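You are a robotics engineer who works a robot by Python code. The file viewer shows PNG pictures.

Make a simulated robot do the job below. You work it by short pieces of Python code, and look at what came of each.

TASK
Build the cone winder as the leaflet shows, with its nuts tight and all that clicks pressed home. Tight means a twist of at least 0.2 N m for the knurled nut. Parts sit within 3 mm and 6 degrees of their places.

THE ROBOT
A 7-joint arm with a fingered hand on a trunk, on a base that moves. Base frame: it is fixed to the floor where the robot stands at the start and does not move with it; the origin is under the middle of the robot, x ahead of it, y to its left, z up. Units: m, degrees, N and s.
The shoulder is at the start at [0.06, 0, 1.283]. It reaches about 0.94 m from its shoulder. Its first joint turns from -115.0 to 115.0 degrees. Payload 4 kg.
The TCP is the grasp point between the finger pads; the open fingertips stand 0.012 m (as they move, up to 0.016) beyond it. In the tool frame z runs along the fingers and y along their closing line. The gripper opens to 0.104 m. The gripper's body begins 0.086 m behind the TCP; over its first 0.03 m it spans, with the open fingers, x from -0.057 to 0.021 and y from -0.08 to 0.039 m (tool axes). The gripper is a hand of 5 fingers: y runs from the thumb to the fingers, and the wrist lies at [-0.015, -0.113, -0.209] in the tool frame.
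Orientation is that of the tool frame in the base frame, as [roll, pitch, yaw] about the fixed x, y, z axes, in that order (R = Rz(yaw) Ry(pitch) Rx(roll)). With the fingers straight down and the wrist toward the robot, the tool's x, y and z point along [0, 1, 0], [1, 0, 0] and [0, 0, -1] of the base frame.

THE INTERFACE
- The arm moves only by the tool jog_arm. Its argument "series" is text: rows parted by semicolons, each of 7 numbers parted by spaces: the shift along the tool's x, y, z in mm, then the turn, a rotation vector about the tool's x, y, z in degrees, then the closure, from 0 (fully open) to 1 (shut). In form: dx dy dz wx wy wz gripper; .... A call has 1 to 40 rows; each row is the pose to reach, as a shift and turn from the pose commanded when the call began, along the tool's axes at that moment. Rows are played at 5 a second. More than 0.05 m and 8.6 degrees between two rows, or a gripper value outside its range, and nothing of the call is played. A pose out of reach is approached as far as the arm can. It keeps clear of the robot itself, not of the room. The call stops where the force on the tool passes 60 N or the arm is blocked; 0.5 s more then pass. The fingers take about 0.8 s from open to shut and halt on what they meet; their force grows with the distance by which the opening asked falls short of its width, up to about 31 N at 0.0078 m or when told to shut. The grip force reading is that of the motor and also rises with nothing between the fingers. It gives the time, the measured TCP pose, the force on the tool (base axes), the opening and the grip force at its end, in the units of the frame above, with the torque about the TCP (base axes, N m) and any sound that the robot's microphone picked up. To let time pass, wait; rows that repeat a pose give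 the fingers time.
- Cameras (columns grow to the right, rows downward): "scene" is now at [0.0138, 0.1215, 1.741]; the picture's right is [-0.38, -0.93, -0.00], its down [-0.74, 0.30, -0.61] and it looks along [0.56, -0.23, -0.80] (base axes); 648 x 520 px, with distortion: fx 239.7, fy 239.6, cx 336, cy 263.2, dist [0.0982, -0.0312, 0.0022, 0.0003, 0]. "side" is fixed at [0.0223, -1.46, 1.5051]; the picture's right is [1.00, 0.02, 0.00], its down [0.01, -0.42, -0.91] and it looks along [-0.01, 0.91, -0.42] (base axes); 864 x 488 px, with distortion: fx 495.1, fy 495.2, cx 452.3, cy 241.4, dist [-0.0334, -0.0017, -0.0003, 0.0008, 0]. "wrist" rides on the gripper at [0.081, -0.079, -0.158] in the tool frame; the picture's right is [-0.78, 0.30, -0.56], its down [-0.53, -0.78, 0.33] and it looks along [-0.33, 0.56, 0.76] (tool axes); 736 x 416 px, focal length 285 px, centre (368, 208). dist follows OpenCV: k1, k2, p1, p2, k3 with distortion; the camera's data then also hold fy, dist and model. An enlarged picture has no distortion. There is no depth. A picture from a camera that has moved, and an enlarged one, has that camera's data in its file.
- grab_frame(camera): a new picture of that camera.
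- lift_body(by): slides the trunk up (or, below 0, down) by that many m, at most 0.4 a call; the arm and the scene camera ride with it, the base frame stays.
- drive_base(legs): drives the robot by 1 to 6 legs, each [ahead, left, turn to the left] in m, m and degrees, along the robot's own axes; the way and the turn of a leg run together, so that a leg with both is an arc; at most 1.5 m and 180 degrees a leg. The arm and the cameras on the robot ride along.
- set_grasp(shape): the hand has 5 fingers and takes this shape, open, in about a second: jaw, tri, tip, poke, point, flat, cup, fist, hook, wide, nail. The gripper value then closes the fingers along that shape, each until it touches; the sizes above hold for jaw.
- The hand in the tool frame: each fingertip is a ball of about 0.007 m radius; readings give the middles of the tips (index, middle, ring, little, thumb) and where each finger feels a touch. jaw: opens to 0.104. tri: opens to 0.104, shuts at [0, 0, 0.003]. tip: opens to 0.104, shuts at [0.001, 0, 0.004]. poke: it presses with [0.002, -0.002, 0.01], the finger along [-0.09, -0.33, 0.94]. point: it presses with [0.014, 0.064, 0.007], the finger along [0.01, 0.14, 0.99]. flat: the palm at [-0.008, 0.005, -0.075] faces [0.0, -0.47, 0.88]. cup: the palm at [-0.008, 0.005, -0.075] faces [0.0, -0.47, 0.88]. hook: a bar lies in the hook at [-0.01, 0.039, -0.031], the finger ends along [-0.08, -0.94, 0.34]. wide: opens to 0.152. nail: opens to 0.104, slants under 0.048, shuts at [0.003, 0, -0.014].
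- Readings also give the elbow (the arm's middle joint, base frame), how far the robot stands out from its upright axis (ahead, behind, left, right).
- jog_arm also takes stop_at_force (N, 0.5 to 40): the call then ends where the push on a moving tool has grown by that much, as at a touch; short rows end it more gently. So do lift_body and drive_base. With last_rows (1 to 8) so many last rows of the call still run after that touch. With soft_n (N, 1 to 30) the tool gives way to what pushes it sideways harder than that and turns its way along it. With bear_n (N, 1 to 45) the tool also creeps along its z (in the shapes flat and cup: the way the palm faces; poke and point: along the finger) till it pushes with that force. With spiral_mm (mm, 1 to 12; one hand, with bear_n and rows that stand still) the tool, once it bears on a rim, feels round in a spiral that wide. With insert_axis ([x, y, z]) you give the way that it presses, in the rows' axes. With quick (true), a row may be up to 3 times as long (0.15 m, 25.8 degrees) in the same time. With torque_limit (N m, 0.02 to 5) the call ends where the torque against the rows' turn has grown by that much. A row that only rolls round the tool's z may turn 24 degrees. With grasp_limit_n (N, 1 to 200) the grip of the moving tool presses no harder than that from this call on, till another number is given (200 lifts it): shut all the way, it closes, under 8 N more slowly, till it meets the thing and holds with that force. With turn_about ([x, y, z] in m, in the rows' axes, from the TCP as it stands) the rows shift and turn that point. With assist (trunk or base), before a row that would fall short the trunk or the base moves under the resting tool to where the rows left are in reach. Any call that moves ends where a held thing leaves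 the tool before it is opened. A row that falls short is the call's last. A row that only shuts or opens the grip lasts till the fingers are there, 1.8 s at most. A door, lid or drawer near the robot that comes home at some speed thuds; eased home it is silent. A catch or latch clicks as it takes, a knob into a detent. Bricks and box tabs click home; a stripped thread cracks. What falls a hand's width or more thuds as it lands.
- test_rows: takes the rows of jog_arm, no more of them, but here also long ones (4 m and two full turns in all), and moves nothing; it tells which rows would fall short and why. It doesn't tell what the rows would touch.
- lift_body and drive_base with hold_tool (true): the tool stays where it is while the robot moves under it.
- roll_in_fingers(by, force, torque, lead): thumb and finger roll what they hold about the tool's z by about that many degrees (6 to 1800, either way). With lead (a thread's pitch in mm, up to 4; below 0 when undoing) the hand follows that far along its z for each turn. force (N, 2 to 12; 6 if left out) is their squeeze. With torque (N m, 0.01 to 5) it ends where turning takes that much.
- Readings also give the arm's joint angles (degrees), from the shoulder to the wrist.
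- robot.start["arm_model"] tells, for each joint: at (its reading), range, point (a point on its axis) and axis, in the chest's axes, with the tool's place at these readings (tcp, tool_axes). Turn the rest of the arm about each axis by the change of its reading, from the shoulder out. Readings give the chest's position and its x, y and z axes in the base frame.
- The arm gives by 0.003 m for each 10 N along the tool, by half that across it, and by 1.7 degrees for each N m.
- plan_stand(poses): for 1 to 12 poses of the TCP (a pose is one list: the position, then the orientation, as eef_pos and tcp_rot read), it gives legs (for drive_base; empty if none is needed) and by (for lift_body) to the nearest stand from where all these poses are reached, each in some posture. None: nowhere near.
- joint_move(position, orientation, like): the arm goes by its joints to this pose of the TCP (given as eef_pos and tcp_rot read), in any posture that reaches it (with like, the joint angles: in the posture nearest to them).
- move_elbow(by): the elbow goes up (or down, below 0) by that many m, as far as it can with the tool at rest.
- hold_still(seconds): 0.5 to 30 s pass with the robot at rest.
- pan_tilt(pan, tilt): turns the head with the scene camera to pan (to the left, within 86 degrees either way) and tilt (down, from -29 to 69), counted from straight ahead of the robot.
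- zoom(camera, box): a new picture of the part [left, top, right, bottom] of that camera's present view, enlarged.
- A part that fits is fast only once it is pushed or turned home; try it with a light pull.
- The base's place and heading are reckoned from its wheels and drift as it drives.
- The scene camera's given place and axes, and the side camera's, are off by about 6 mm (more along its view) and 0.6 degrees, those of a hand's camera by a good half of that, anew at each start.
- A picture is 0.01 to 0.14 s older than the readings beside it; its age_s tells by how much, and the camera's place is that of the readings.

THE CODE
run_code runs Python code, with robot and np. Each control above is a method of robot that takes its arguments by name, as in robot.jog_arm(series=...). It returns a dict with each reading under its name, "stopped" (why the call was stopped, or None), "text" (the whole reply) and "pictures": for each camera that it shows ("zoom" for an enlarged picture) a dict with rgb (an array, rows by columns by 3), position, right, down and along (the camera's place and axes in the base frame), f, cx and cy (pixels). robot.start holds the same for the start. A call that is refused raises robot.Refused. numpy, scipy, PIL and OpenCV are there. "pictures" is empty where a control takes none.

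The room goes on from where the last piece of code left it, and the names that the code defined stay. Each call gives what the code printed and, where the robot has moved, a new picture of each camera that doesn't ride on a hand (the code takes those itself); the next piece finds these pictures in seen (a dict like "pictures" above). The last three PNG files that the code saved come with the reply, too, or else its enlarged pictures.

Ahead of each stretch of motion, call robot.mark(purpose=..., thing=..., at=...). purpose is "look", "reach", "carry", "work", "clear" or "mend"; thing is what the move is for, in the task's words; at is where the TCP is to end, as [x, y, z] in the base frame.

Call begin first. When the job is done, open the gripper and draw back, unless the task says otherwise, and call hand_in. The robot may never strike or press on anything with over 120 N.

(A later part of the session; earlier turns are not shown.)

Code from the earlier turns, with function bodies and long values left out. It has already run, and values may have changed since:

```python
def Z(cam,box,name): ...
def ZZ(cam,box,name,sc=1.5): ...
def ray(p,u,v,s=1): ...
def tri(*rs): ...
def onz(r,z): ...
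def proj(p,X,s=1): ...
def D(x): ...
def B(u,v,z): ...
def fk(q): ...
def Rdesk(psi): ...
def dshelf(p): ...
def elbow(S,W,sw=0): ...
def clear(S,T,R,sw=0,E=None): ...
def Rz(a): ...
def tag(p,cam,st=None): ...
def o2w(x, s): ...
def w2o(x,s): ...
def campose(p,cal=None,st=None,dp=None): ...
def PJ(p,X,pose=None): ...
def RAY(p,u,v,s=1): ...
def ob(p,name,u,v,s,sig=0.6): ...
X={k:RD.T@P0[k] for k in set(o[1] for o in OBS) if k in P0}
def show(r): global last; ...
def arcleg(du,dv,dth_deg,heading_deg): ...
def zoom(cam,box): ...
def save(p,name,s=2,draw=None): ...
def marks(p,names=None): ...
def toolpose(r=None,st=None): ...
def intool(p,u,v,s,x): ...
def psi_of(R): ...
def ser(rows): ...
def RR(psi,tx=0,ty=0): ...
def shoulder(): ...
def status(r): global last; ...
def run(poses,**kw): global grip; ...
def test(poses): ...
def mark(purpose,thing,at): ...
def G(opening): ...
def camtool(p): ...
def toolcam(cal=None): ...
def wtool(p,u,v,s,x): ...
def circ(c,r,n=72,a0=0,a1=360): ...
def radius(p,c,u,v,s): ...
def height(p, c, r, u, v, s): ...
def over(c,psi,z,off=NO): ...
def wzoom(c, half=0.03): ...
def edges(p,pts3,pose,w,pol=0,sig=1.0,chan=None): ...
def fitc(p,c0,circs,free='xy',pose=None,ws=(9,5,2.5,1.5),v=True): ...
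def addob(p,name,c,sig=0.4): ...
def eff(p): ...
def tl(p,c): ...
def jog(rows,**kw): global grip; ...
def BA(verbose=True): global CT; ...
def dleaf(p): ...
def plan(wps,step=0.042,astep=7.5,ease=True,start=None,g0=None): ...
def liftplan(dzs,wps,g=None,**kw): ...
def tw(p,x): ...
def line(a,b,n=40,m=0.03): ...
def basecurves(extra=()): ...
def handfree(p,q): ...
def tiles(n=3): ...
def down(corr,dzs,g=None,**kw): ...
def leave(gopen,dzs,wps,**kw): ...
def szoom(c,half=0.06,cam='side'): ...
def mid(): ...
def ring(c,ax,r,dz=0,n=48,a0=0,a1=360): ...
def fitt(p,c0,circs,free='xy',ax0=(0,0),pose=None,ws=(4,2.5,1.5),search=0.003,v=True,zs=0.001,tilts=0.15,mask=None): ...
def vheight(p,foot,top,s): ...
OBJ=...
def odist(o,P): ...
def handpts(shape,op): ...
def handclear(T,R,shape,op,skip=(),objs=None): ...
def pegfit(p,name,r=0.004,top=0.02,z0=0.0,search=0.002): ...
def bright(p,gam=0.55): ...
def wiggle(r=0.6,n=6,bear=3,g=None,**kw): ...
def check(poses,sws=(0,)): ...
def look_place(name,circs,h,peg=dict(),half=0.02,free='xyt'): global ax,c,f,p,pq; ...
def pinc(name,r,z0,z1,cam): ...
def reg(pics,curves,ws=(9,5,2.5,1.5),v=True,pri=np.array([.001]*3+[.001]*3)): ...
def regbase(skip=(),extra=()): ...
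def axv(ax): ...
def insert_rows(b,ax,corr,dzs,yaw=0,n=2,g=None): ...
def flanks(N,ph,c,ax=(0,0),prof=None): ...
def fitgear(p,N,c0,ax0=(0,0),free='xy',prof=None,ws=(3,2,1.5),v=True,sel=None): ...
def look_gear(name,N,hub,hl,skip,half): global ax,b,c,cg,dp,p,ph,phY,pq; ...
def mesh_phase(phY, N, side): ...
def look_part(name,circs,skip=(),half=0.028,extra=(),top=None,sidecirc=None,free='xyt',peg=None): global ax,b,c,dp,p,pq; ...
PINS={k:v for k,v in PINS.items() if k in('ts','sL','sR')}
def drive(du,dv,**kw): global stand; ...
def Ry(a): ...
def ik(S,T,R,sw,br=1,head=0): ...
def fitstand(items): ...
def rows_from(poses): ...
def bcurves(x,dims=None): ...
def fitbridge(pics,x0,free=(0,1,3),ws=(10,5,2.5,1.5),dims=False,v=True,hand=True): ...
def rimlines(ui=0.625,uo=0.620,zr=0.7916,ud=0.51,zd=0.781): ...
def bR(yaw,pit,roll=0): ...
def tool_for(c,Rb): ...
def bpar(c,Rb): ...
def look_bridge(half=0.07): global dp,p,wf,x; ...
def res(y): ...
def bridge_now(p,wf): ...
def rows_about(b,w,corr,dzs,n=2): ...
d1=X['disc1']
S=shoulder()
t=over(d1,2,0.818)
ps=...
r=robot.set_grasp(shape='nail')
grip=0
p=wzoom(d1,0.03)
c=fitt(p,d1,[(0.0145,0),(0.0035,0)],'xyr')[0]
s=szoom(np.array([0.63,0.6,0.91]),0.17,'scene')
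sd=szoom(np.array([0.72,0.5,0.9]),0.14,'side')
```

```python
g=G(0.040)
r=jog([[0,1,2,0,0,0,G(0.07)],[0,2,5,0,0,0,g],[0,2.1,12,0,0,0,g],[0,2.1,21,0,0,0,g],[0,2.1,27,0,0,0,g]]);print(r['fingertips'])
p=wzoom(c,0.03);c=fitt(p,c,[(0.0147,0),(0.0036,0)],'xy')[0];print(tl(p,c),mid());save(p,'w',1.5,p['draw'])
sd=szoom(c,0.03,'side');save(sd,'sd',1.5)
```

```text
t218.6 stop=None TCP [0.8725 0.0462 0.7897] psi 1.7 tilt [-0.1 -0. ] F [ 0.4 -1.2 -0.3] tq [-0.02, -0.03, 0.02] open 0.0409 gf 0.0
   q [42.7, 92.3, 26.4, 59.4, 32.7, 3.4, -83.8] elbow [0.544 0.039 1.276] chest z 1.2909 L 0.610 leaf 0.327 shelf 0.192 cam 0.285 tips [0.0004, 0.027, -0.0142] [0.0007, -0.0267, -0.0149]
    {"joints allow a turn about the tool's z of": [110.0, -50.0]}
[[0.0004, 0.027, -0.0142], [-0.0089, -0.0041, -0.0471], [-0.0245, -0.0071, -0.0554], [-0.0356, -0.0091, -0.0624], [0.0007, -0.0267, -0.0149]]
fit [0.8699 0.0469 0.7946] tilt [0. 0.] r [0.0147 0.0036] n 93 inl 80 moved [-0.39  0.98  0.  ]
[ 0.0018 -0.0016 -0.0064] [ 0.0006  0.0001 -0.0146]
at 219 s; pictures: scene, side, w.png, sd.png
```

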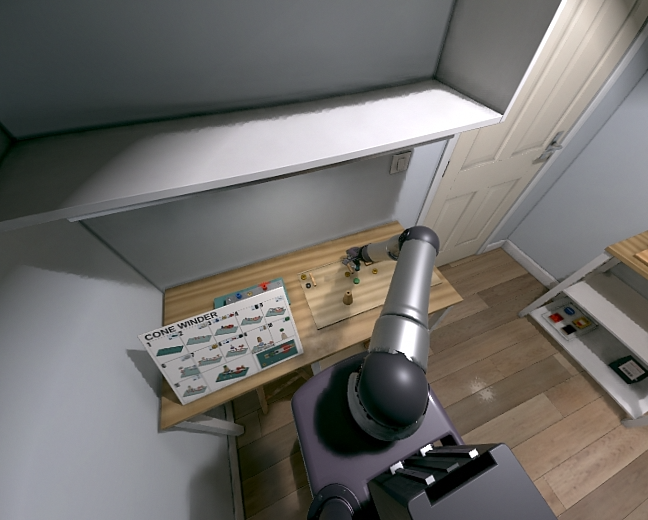

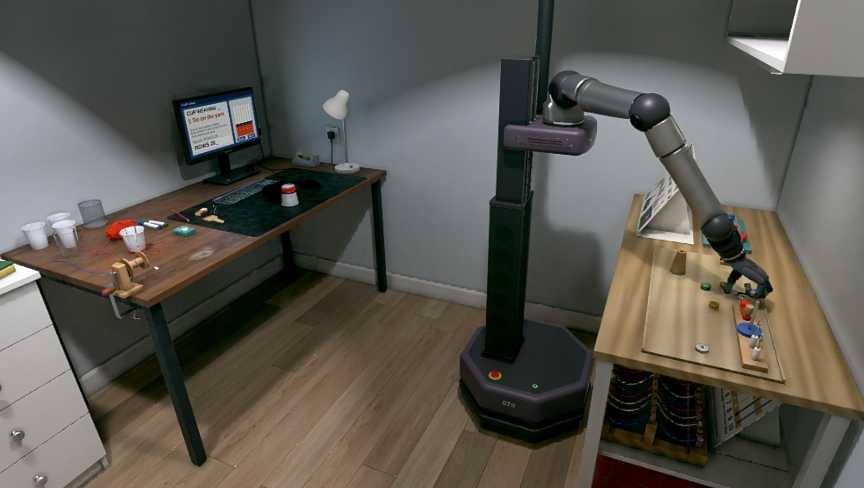

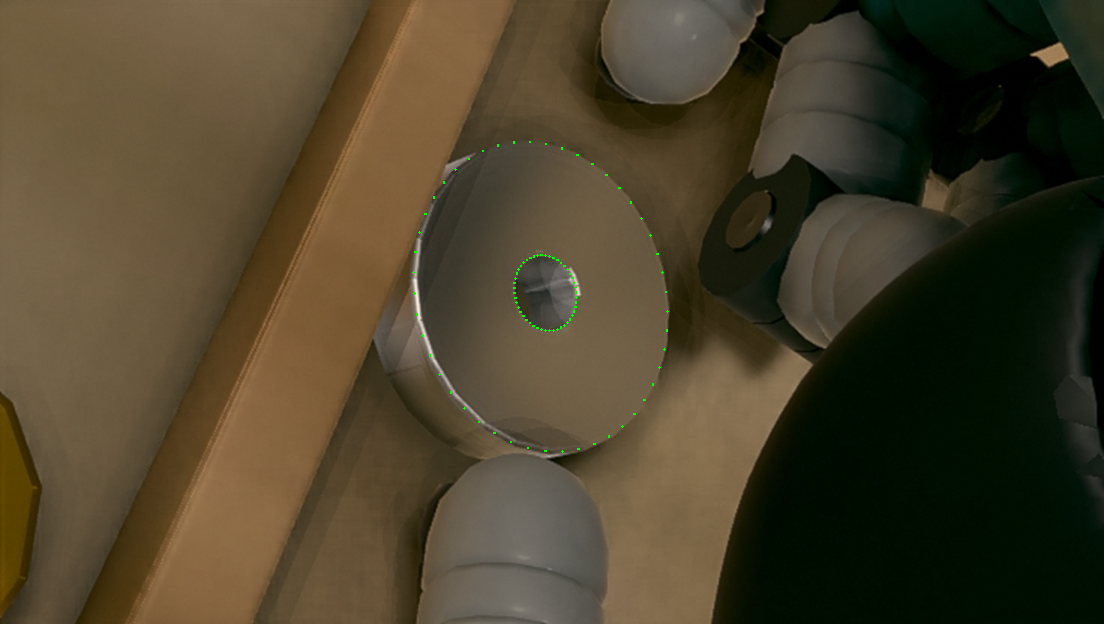

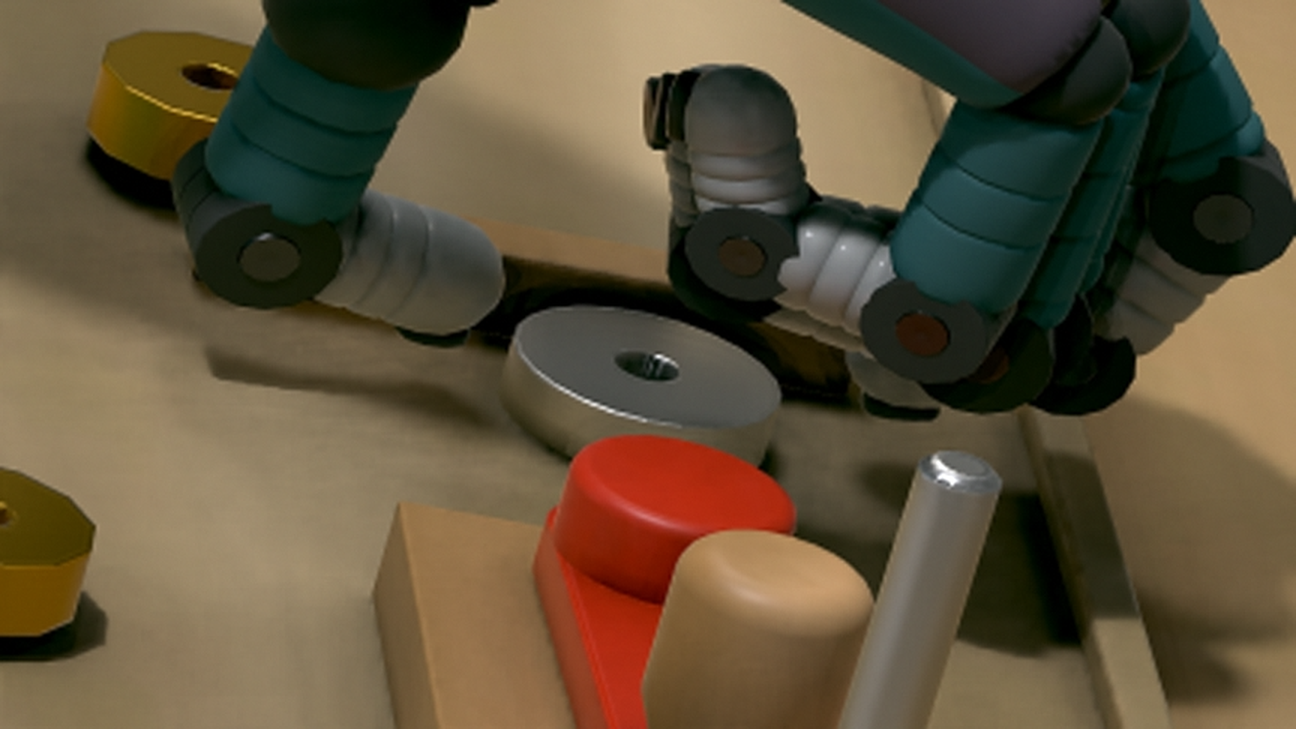

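```python
g=grip
r=jog([[0,-0.6,3,0,0,0,g],[0,-0.8,5.5,0,0,0,g],[0,-0.8,6.5,0,0,0,g],[0,-0.8,7,0,0,0,g],[0,-0.8,7,0,0,0,g],[0,-0.8,7,0,0,0,g],[0,-0.8,7,0,0,0,1],[0,-0.8,7,0,0,0,1]],bear_n=3,grasp_limit_n=6)
p=wzoom(c,0.03);c=fitt(p,c,[(0.0147,0),(0.0036,0)],'xy')[0];held=tl(p,c);print(held,mid())
if sum(t is not None for t in r.get('touch',[]))>=2 and r['opening']>0.02:
    mark('carry','grey disc',over(X['ts'],97,0.80))
    r=down((0,-0.002),[-4,-12,-20,-28])
    T,R=toolpose();p=wzoom(T+R@held,0.03);c,ax=fitt(p,tw(p,held+[0,0,0.001]),[(0.0147,0),(0.0036,0),(0.015,-0.0065,'near')],'xyzt',zs=0.002);held=tl(p,c);print(held)
save(p,'w',1.5,p['draw'])
sd=szoom(c,0.03,'side');save(sd,'sd',1.5,[(PJ(sd,ring(c,ax,0.0147,0)),(0,255,0))])
```

```text
t220.9 stop=None TCP [0.8701 0.0447 0.7811] psi 1.7 tilt [-0.2  0. ] F [0.9 0.2 2.6] tq [0.03, -0.04, -0.02] open 0.027 gf 6.3
   q [42.9, 93.8, 27.0, 58.2, 32.2, 3.3, -84.2] elbow [0.541 0.043 1.269] chest z 1.291 L 0.613 leaf 0.327 shelf 0.199 cam 0.288 tips [0.0022, 0.0187, -0.014] [0.0018, -0.0231, -0.0154]
    {'mean force': [0.69, -0.33, 3.89], 'touch': [[0.0043, 0.0143, -0.0092], None, None, None, [0.0038, -0.0185, -0.0119]], "joints allow a turn about the tool's z of": [110.0, -50.0]}
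fit [0.868  0.0461 0.7946] tilt [0. 0.] r [0.0147 0.0036] n 80 inl 68 moved [-1.91 -0.82  0.  ]
[ 0.0021 -0.0016 -0.0145] [ 0.002  -0.0022 -0.0147]
t222.2 stop=None TCP [0.8697 0.0443 0.8076] psi 1.7 tilt [-0.1 -0. ] F [-0.2 -0.6  0.1] tq [0.03, 0.0, 0.03] open 0.0238 gf 5.8
   q [43.1, 89.4, 25.9, 62.1, 32.5, 3.4, -82.5] elbow [0.543 0.038 1.293] chest z 1.2909 L 0.601 leaf 0.330 shelf 0.182 cam 0.283 tips [0.0026, 0.0185, -0.0127] [0.0022, -0.0203, -0.0148]
    {'touch': [[0.0002, 0.014, -0.0108], None, None, None, [0.0037, -0.015, -0.0134]], "joints allow a turn about the tool's z of": [120.0, -60.0]}
fit [0.869  0.0435 0.8222] tilt [-0.2  2. ] r [0.0147 0.0036 0.015 ] n 92 inl 88 moved [0.61 0.53 1.26]
[ 0.0026 -0.001  -0.0148]
at 222 s; pictures: scene, side, w.png, sd.png
```

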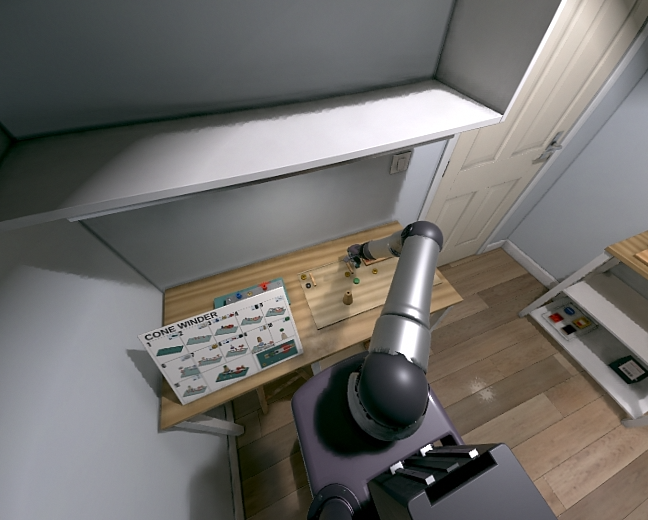

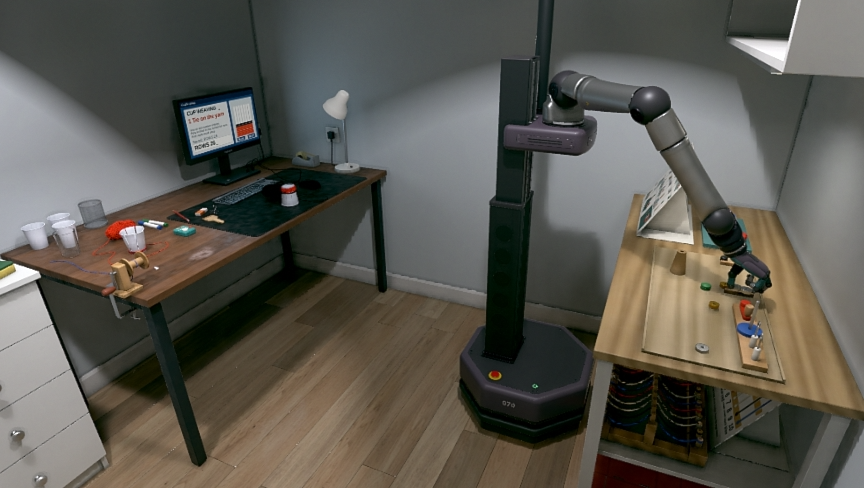

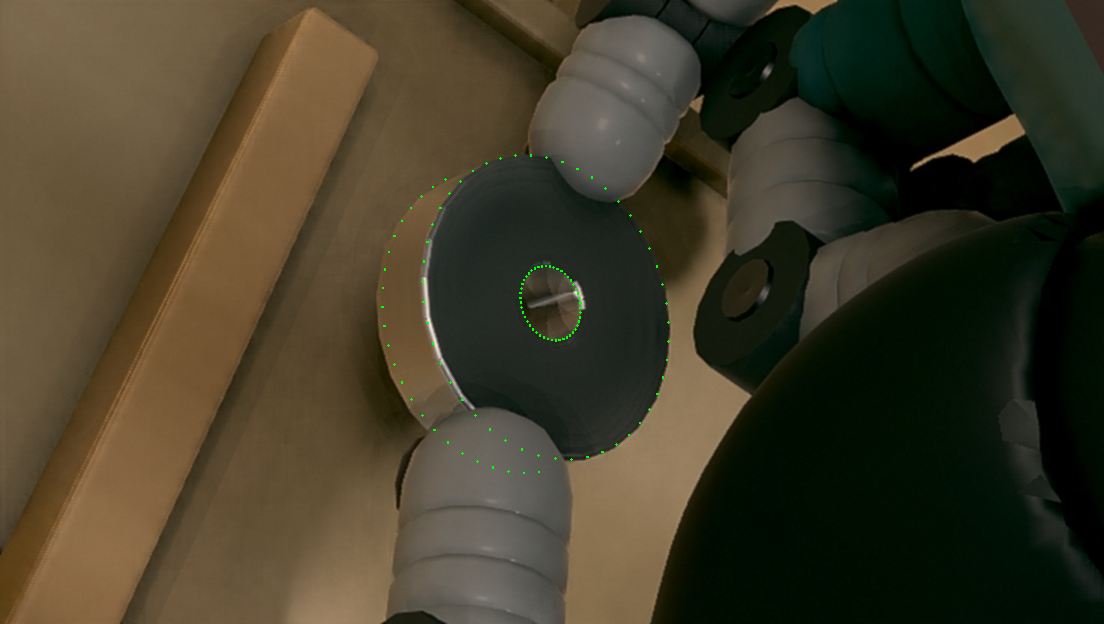

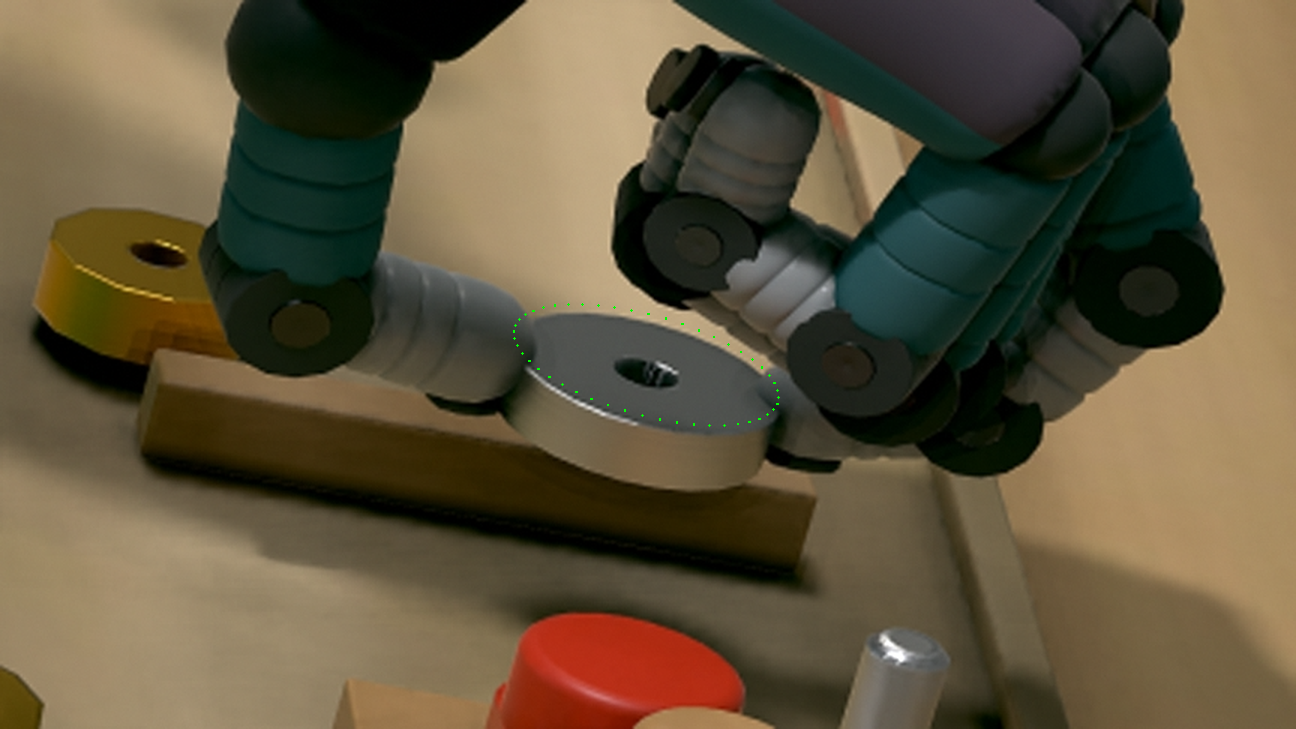

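```python
def to_ts(z,psi=96,off=None,pre=(),name='ts'):
    t=over(X[name],psi,z,off if off is not None else held)
    return list(pre)+[(0.868,0.36,0.880,68,1),(0.858,0.54,0.872,90,1),(0.835,t[1]-0.018,max(z+0.02,0.848),psi+1,1),(t[0]+0.004,t[1],z+0.006,psi,1),(*t,1)]
def hc(ps,shape,op,skip=()):
    a=[handclear(t,R_,shape,op,skip)[0] for t,R_,g in ps];print('hand',[(i,)+tuple(a[i]) for i in np.argsort([k[0] for k in a])[:3]])
ps=plan(to_ts(0.8235,pre=[(0.869,0.09,0.84,14,1)]))
check(ps,(0,30));hc(ps,'nail',0.026);r=test(ps)
for t,R_,g in ps[-8:]: print(np.round(t,3),round(psi_of(R_)),np.round(clear(shoulder(),t,R_,20),3))
```

```text
sw 0 rows 19 Lmax 0.674  forearm-leaflet 0.038  shelf 0.072  cam 0.045
sw 30 rows 19 Lmax 0.674  forearm-leaflet 0.040  shelf 0.090  cam 0.045
hand [(np.int64(18), np.float64(14.3), 'ts', 'thumb'), (np.int64(17), np.float64(23.1), 'ts', 'index'), (np.int64(0), np.float64(28.8), 'bar2', 'thumb')]
test: every row is in reach
fingertips at the last pose, as now bent (base frame): [[1.0, 0.335, 0.838], [1.005, 0.31, 0.883], [1.02, 0.304, 0.89], [1.031, 0.301, 0.895], [0.99, 0.296, 0.84]]
[0.865 0.446 0.878] 80 [0.613 0.119 0.083 0.058]
[0.863 0.486 0.876] 85 [0.625 0.109 0.088 0.057]
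[0.859 0.526 0.873] 89 [0.637 0.101 0.096 0.06 ]
[0.855 0.566 0.869] 92 [0.651 0.096 0.109 0.061]
[0.848 0.604 0.862] 95 [0.664 0.085 0.127 0.06 ]
[0.837 0.641 0.85 ] 97 [0.674 0.069 0.149 0.057]
[0.819 0.661 0.834] 96 [0.671 0.05  0.155 0.047]
[0.81  0.663 0.824] 96 [0.668 0.04  0.157 0.045]
at 222 s; pictures: scene, side
```

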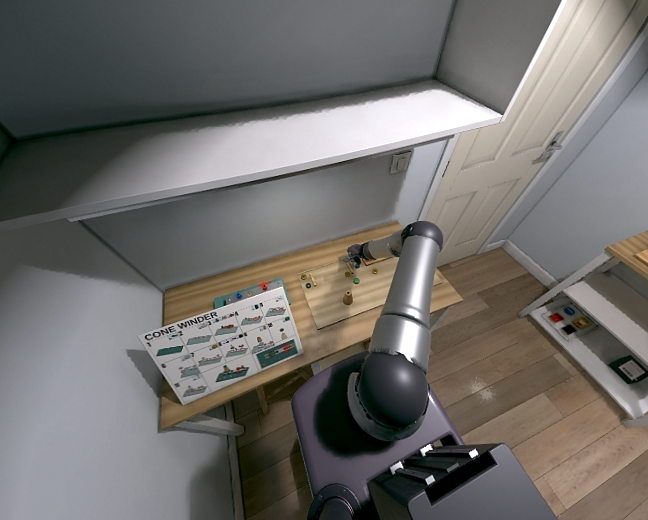

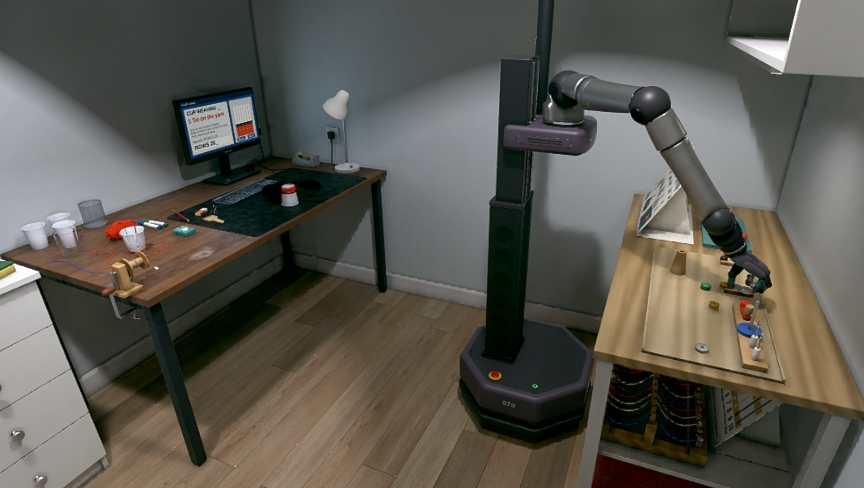

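```python
r=run(ps)
DISC=[(0.0147,0),(0.0036,0),(0.015,-0.0068,'near')]
T,R=toolpose()
wf=robot.grab_frame(camera='wrist')['pictures']['wrist'];tag(wf,'wrist')
p=wzoom(T+R@(held+[0,0,0.018]),0.032);c,ax=fitt(p,tw(p,held),DISC,'xyt');print('held',tl(p,c))
f=pegfit(p,'ts',r=0.003,top=0.014,search=0.004);b=c-0.007*axv(ax);print('stud seen off',(f-X['ts'])*1e3,'corr mm',(f-b)[:2]*1e3,'bottom z',b[2])
save(bright(p),'a',1.5,p['draw'])
save(wf,'w',1.5,[(PJ(wf,c_),(255,0,0)) for c_ in basecurves()])
sd=szoom(np.array([0.78,0.6,0.93]),0.14,'side');save(sd,'sd',1.5)
```

```text
t227.3 stop=None TCP [0.8096 0.6625 0.8243] psi 96.0 tilt [-0.3  0.1] F [ 0.1 -0.3  0. ] tq [0.03, -0.03, 0.0] open 0.0241 gf 5.8
   q [-15.2, 97.2, 32.5, 37.2, 7.8, 41.5, -91.8] elbow [0.618 0.369 1.247] chest z 1.2905 L 0.665 leaf 0.041 shelf 0.156 cam 0.045 tips [0.0012, 0.019, -0.0133] [0.0022, -0.0203, -0.0148]
    {'touch': [[-0.0002, 0.0137, -0.0111], None, None, None, [0.0034, -0.0143, -0.013]], "joints allow a turn about the tool's z of": [70.0, -10.0]}
fit [0.8081 0.6604 0.8389] tilt [-2.1 -0.7] r [0.0147 0.0036 0.015 ] n 84 inl 68 moved [ 0.09 -0.    0.  ]
held [ 0.0025 -0.001  -0.0148]
fit [0.8087 0.662  0.7947] tilt [0. 0.] r [0.003 0.003 0.003] n 50 inl 47 moved [0.92 0.6  0.  ]
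stud seen off [0.9234 0.6022 0.    ] corr mm [0.4828 1.9037] bottom z 0.831873785032968
at 227 s; pictures: scene, side, a.png, w.png, sd.png
```

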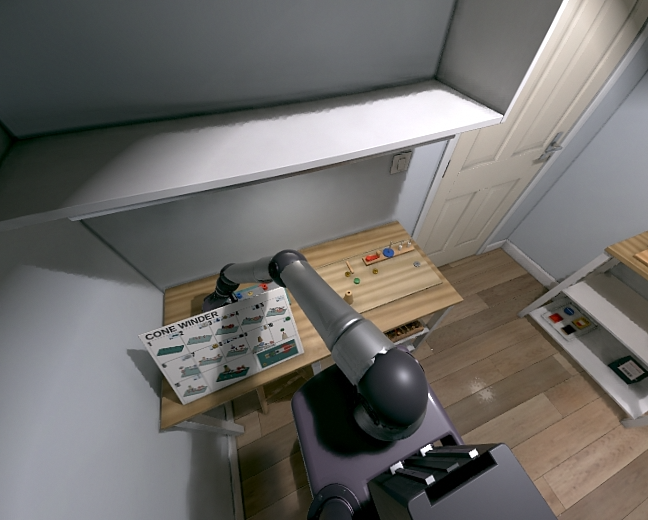

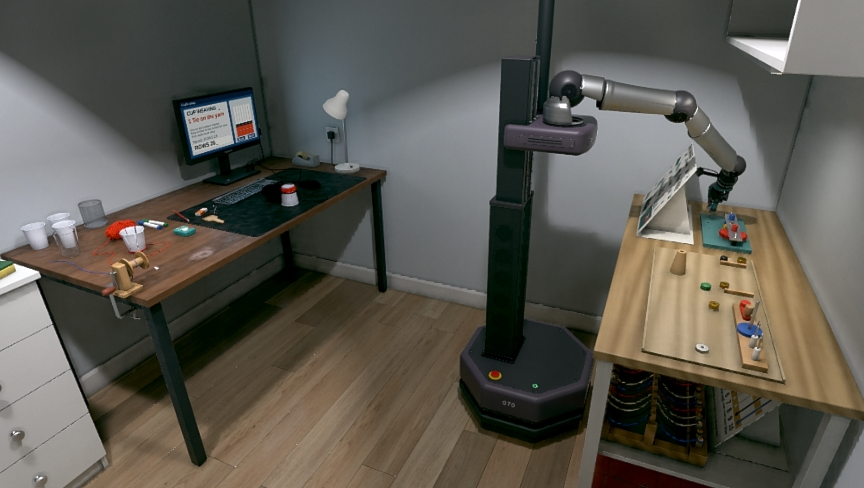

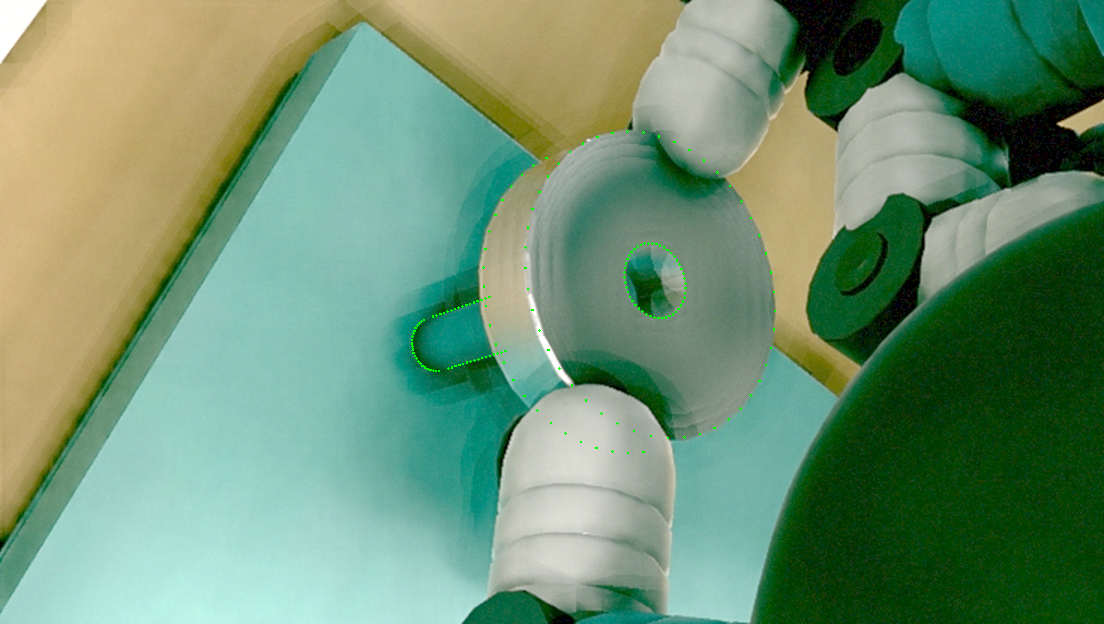

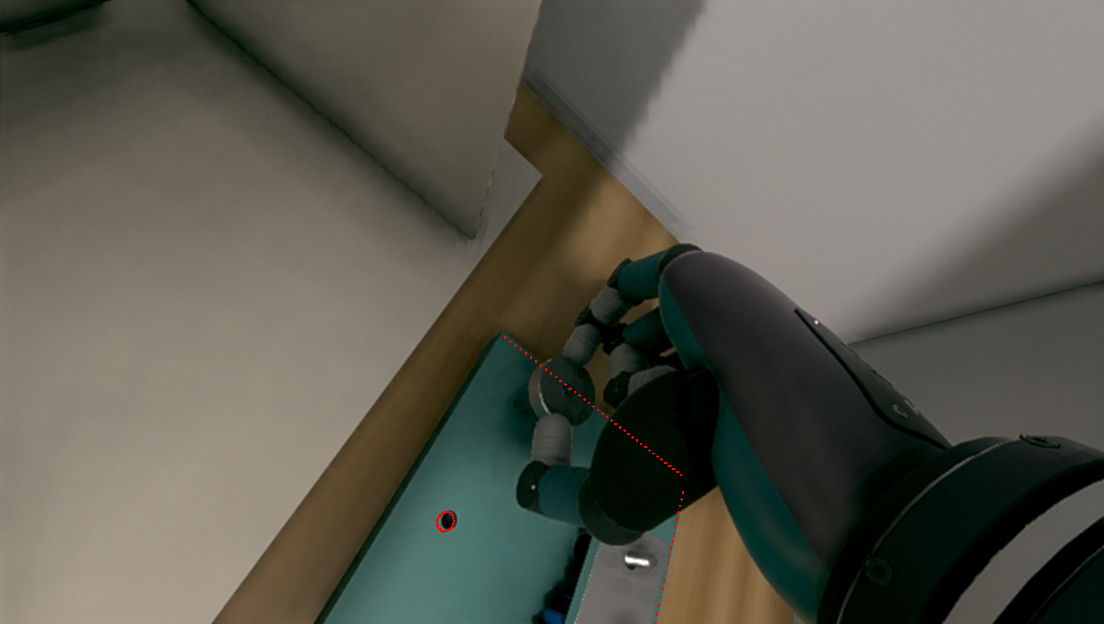

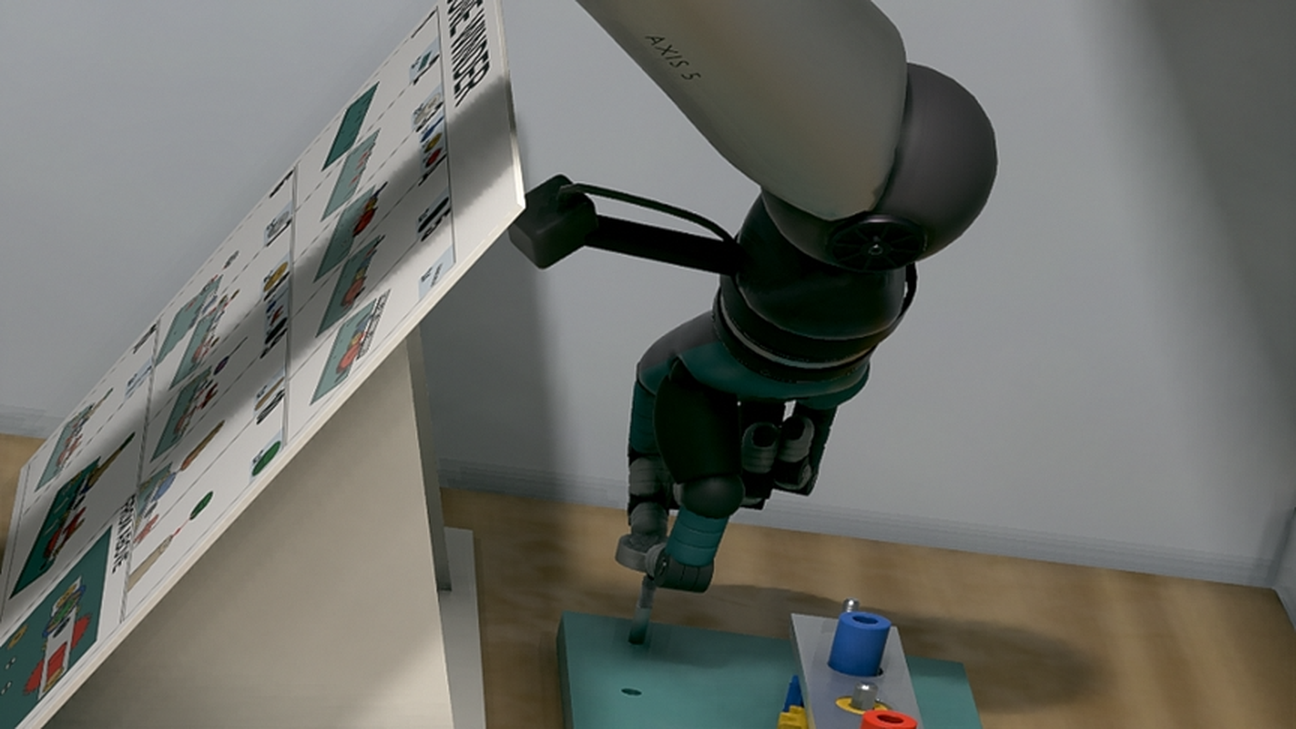

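```python
PINS['sR']=(0.003,0.029,0.041);PINS['sL']=(0.003,0.029,0.041)
look_part('ts',DISC,skip=('ts','sR'),half=0.032,peg=dict(r=0.003,top=0.014))
```

```text
reg dp [-0.85 -0.18 -0.9 ] [-0.    -0.008 -0.011] n 48 inl 38 med 0.24
fit [0.8071 0.6596 0.8391] tilt [-2.7 -0.7] r [0.0147 0.0036 0.015 ] n 92 inl 75 moved [ 0.09 -0.01  0.  ]
held [ 0.0025 -0.001  -0.0148]
bottom err mm [-0.4842 -2.1393  8.4553]
fit [0.8077 0.6614 0.7947] tilt [0. 0.] r [0.003 0.003 0.003] n 51 inl 49 moved [-0.01 -0.04  0.  ]
peg seen off [-0.0072 -0.0412  0.    ]
at 227 s; pictures: a.png, b.png
```

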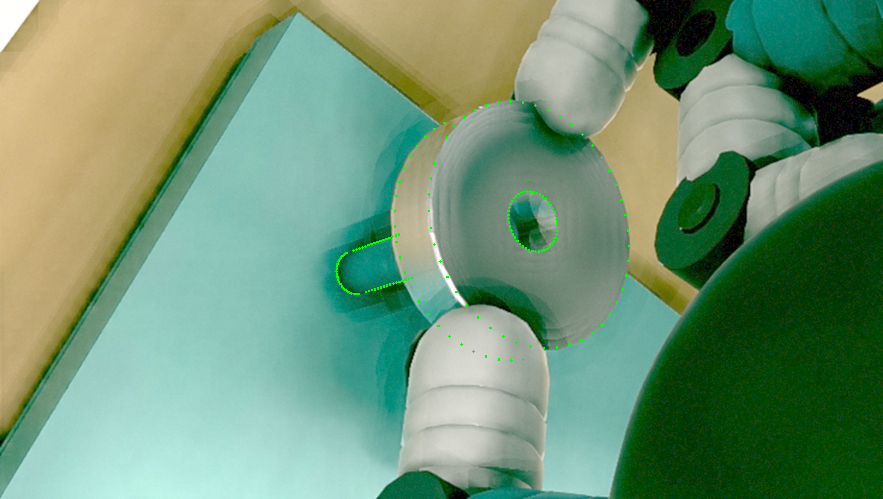

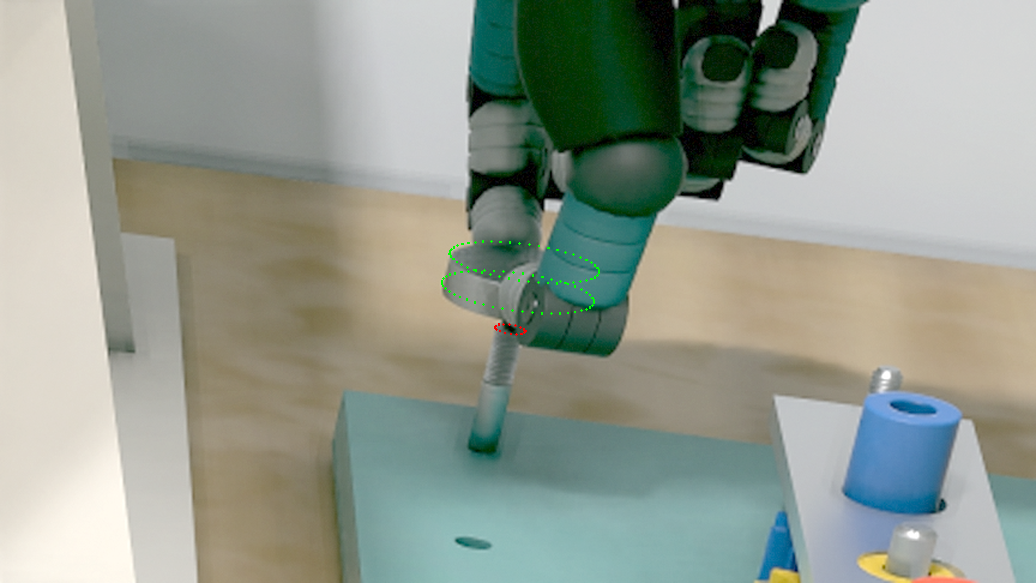

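```python
r=down((0.0006,0.0022),[3,6,9,12,16,20,24,28],stop_at_force=3)
sd=szoom(X['ts']+[0,0,0.02],0.025,'side');save(bright(sd),'sd',1.2)
p=wzoom(X['ts']+[0,0,0.018],0.032);save(bright(p),'a',1.2)
```

```text
t229.7 stop=None TCP [0.8094 0.6638 0.798 ] psi 96.0 tilt [-0.3  0.1] F [-0.4 -0.6  0.3] tq [0.01, 0.0, -0.03] open 0.0241 gf 5.7
   q [-17.2, 102.3, 32.9, 30.1, 7.9, 43.4, -92.8] elbow [0.607 0.381 1.218] chest z 1.2905 L 0.676 leaf 0.018 shelf 0.185 cam 0.058 tips [0.0017, 0.018, -0.013] [0.0022, -0.0203, -0.0148]
    {'touch': [[-0.0002, 0.0135, -0.011], None, None, None, [0.0026, -0.0152, -0.0135]], "joints allow a turn about the tool's z of": [70.0, -10.0]}
at 230 s; pictures: scene, side, sd.png, a.png
```

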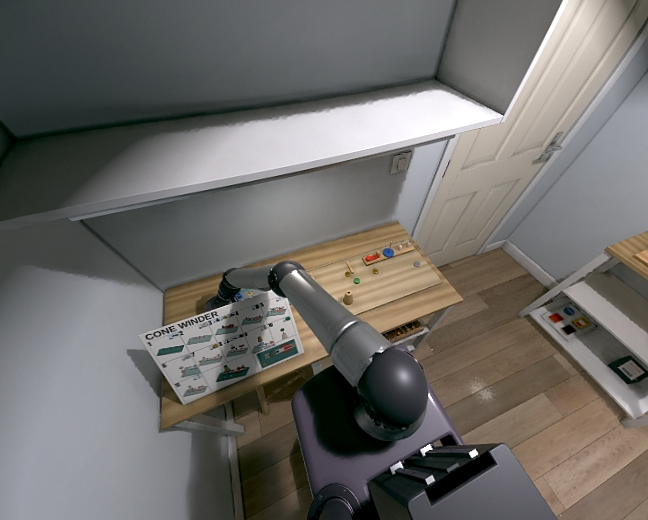

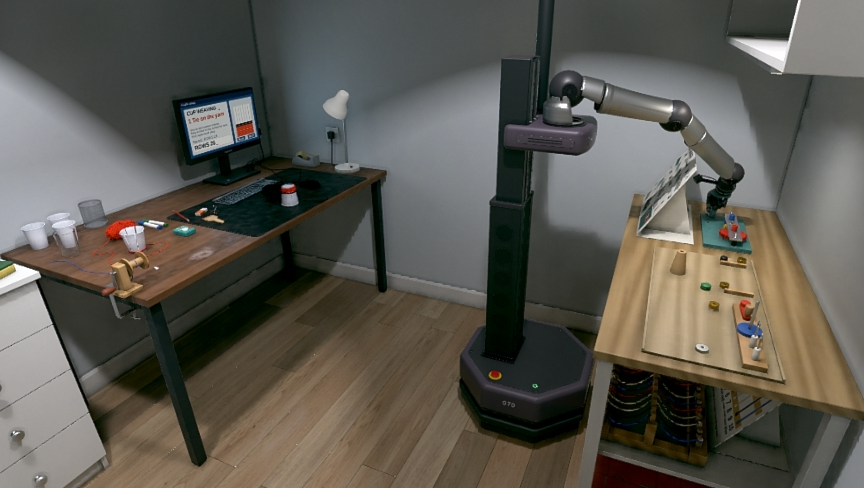

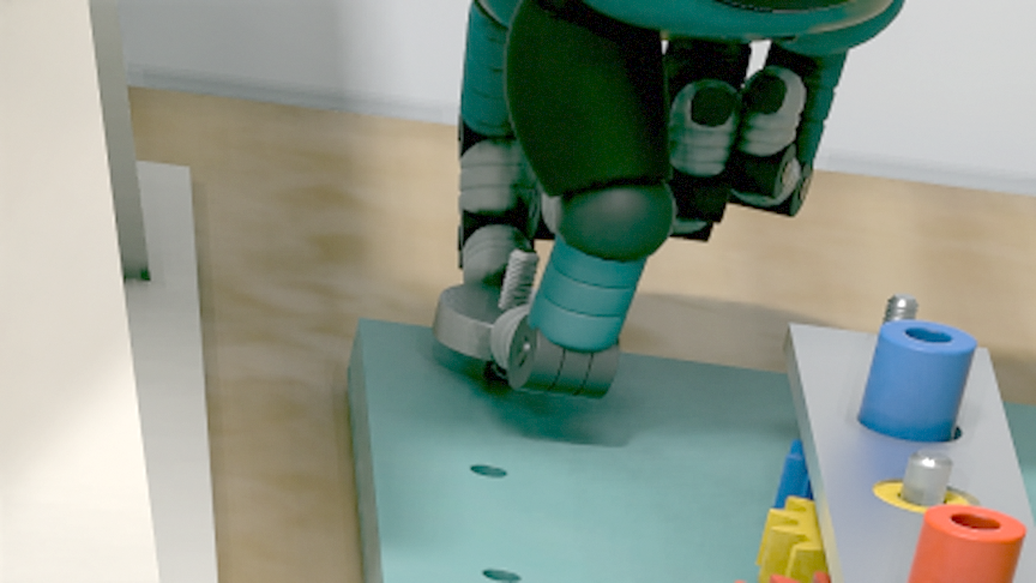

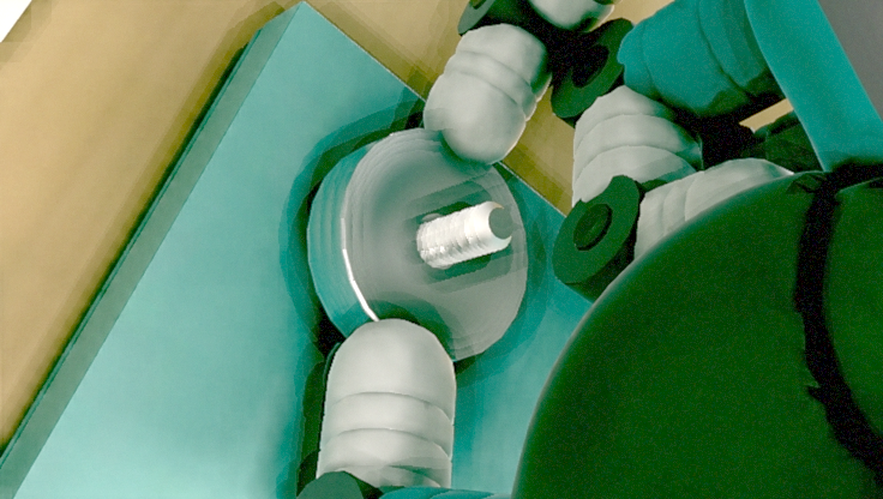

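```python
def from_ts(g,z=0.826,psi=96):
    return [(0.812,0.664,z,psi,g),(0.836,0.648,z+0.022,psi+1,g),(0.858,0.54,0.872,90,g),(0.866,0.38,0.880,70,g)]
d2=X['disc2'];g=G(0.040);t=over(d2,-35,0.793)
ps=leave(g,[0.008,0.018],from_ts(g)+[(0.825,0.12,0.88,20,g),(0.768,-0.14,0.852,-24,g),(t[0]+0.001,t[1]+0.008,0.808,-35,g),(*t,g)])
check(ps,(0,30));hc(ps,'nail',0.04,skip=('disc1',));r=test(ps);print(len(ps))
```

```text
sw 0 rows 29 Lmax 0.676  forearm-leaflet 0.019  shelf 0.070  cam 0.048
sw 30 rows 29 Lmax 0.676  forearm-leaflet 0.020  shelf 0.089  cam 0.048
hand [(np.int64(0), np.float64(2.9), 'ts', 'mid'), (np.int64(1), np.float64(8.7), 'ts', 'mid'), (np.int64(28), np.float64(9.7), 'disc2', 'thumb')]
test: every row is in reach
fingertips at the last pose, as now bent (base frame): [[0.62, -0.524, 0.808], [0.599, -0.513, 0.852], [0.584, -0.52, 0.858], [0.574, -0.526, 0.864], [0.598, -0.492, 0.808]]
29
at 230 s; pictures: scene, side
```

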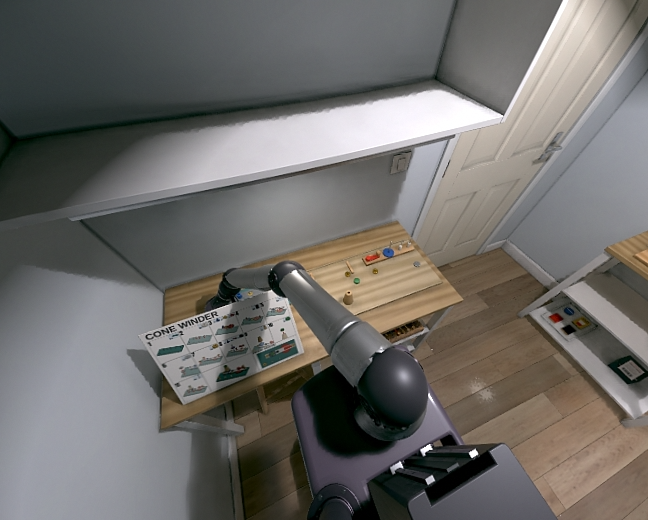

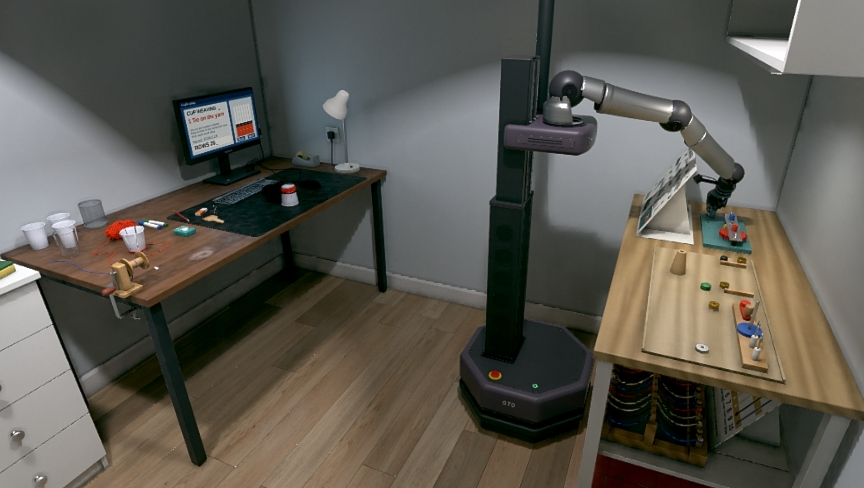

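```python
mark('clear','grey disc',ps[0][0])
r=run(ps[:1]);sd=szoom(X['ts']+[0,0,0.02],0.025,'side');save(bright(sd),'sd',1.0)
del OBJ['disc1']
mark('reach','grey disc',over(d2,-35,0.782))
r=run(ps[1:])
p=wzoom(d2,0.03);c=fitt(p,d2,[(0.0147,0),(0.0036,0)],'xy',search=0.005)[0];print(tl(p,c),mid());save(p,'w',1.2,p['draw'])
```

```text
t231.1 stop=None TCP [0.8109 0.6641 0.7977] psi 96.0 tilt [-0.3  0.1] F [-0.4  0.7 -0.5] tq [-0.02, -0.01, -0.02] open 0.0409 gf 0.1
   q [-17.2, 102.4, 32.9, 29.8, 7.9, 43.5, -92.8] elbow [0.61  0.381 1.214] chest z 1.2905 L 0.677 leaf 0.018 shelf 0.187 cam 0.059 tips [0.0023, 0.0262, -0.0137] [0.0023, -0.0275, -0.0153]
    {'mean force': [-0.62, -0.54, 0.22], "joints allow a turn about the tool's z of": [70.0, -10.0]}
t238.1 stop=None TCP [ 0.7516 -0.2493  0.7938] psi -34.6 tilt [-0.3  0. ] F [ 0.1  0.6 -0.1] tq [-0.02, 0.0, 0.02] open 0.0408 gf 0.0
   q [52.9, 96.5, 0.6, 38.1, 48.2, 14.0, -62.2] elbow [0.494 0.001 1.249] chest z 1.2892 L 0.662 leaf 0.455 shelf 0.249 cam 0.527 tips [0.0023, 0.0262, -0.0137] [0.0023, -0.0275, -0.0153]
    {"joints allow a turn about the tool's z of": [20.0, -30.0]}
fit [ 0.7507 -0.2473  0.7948] tilt [0. 0.] r [0.0147 0.0036] n 83 inl 66 moved [-0.37  0.44  0.  ]
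[ 0.0028 -0.0014 -0.0019] [ 0.0023 -0.0006 -0.0145]
at 238 s; pictures: scene, side, sd.png, w.png
```

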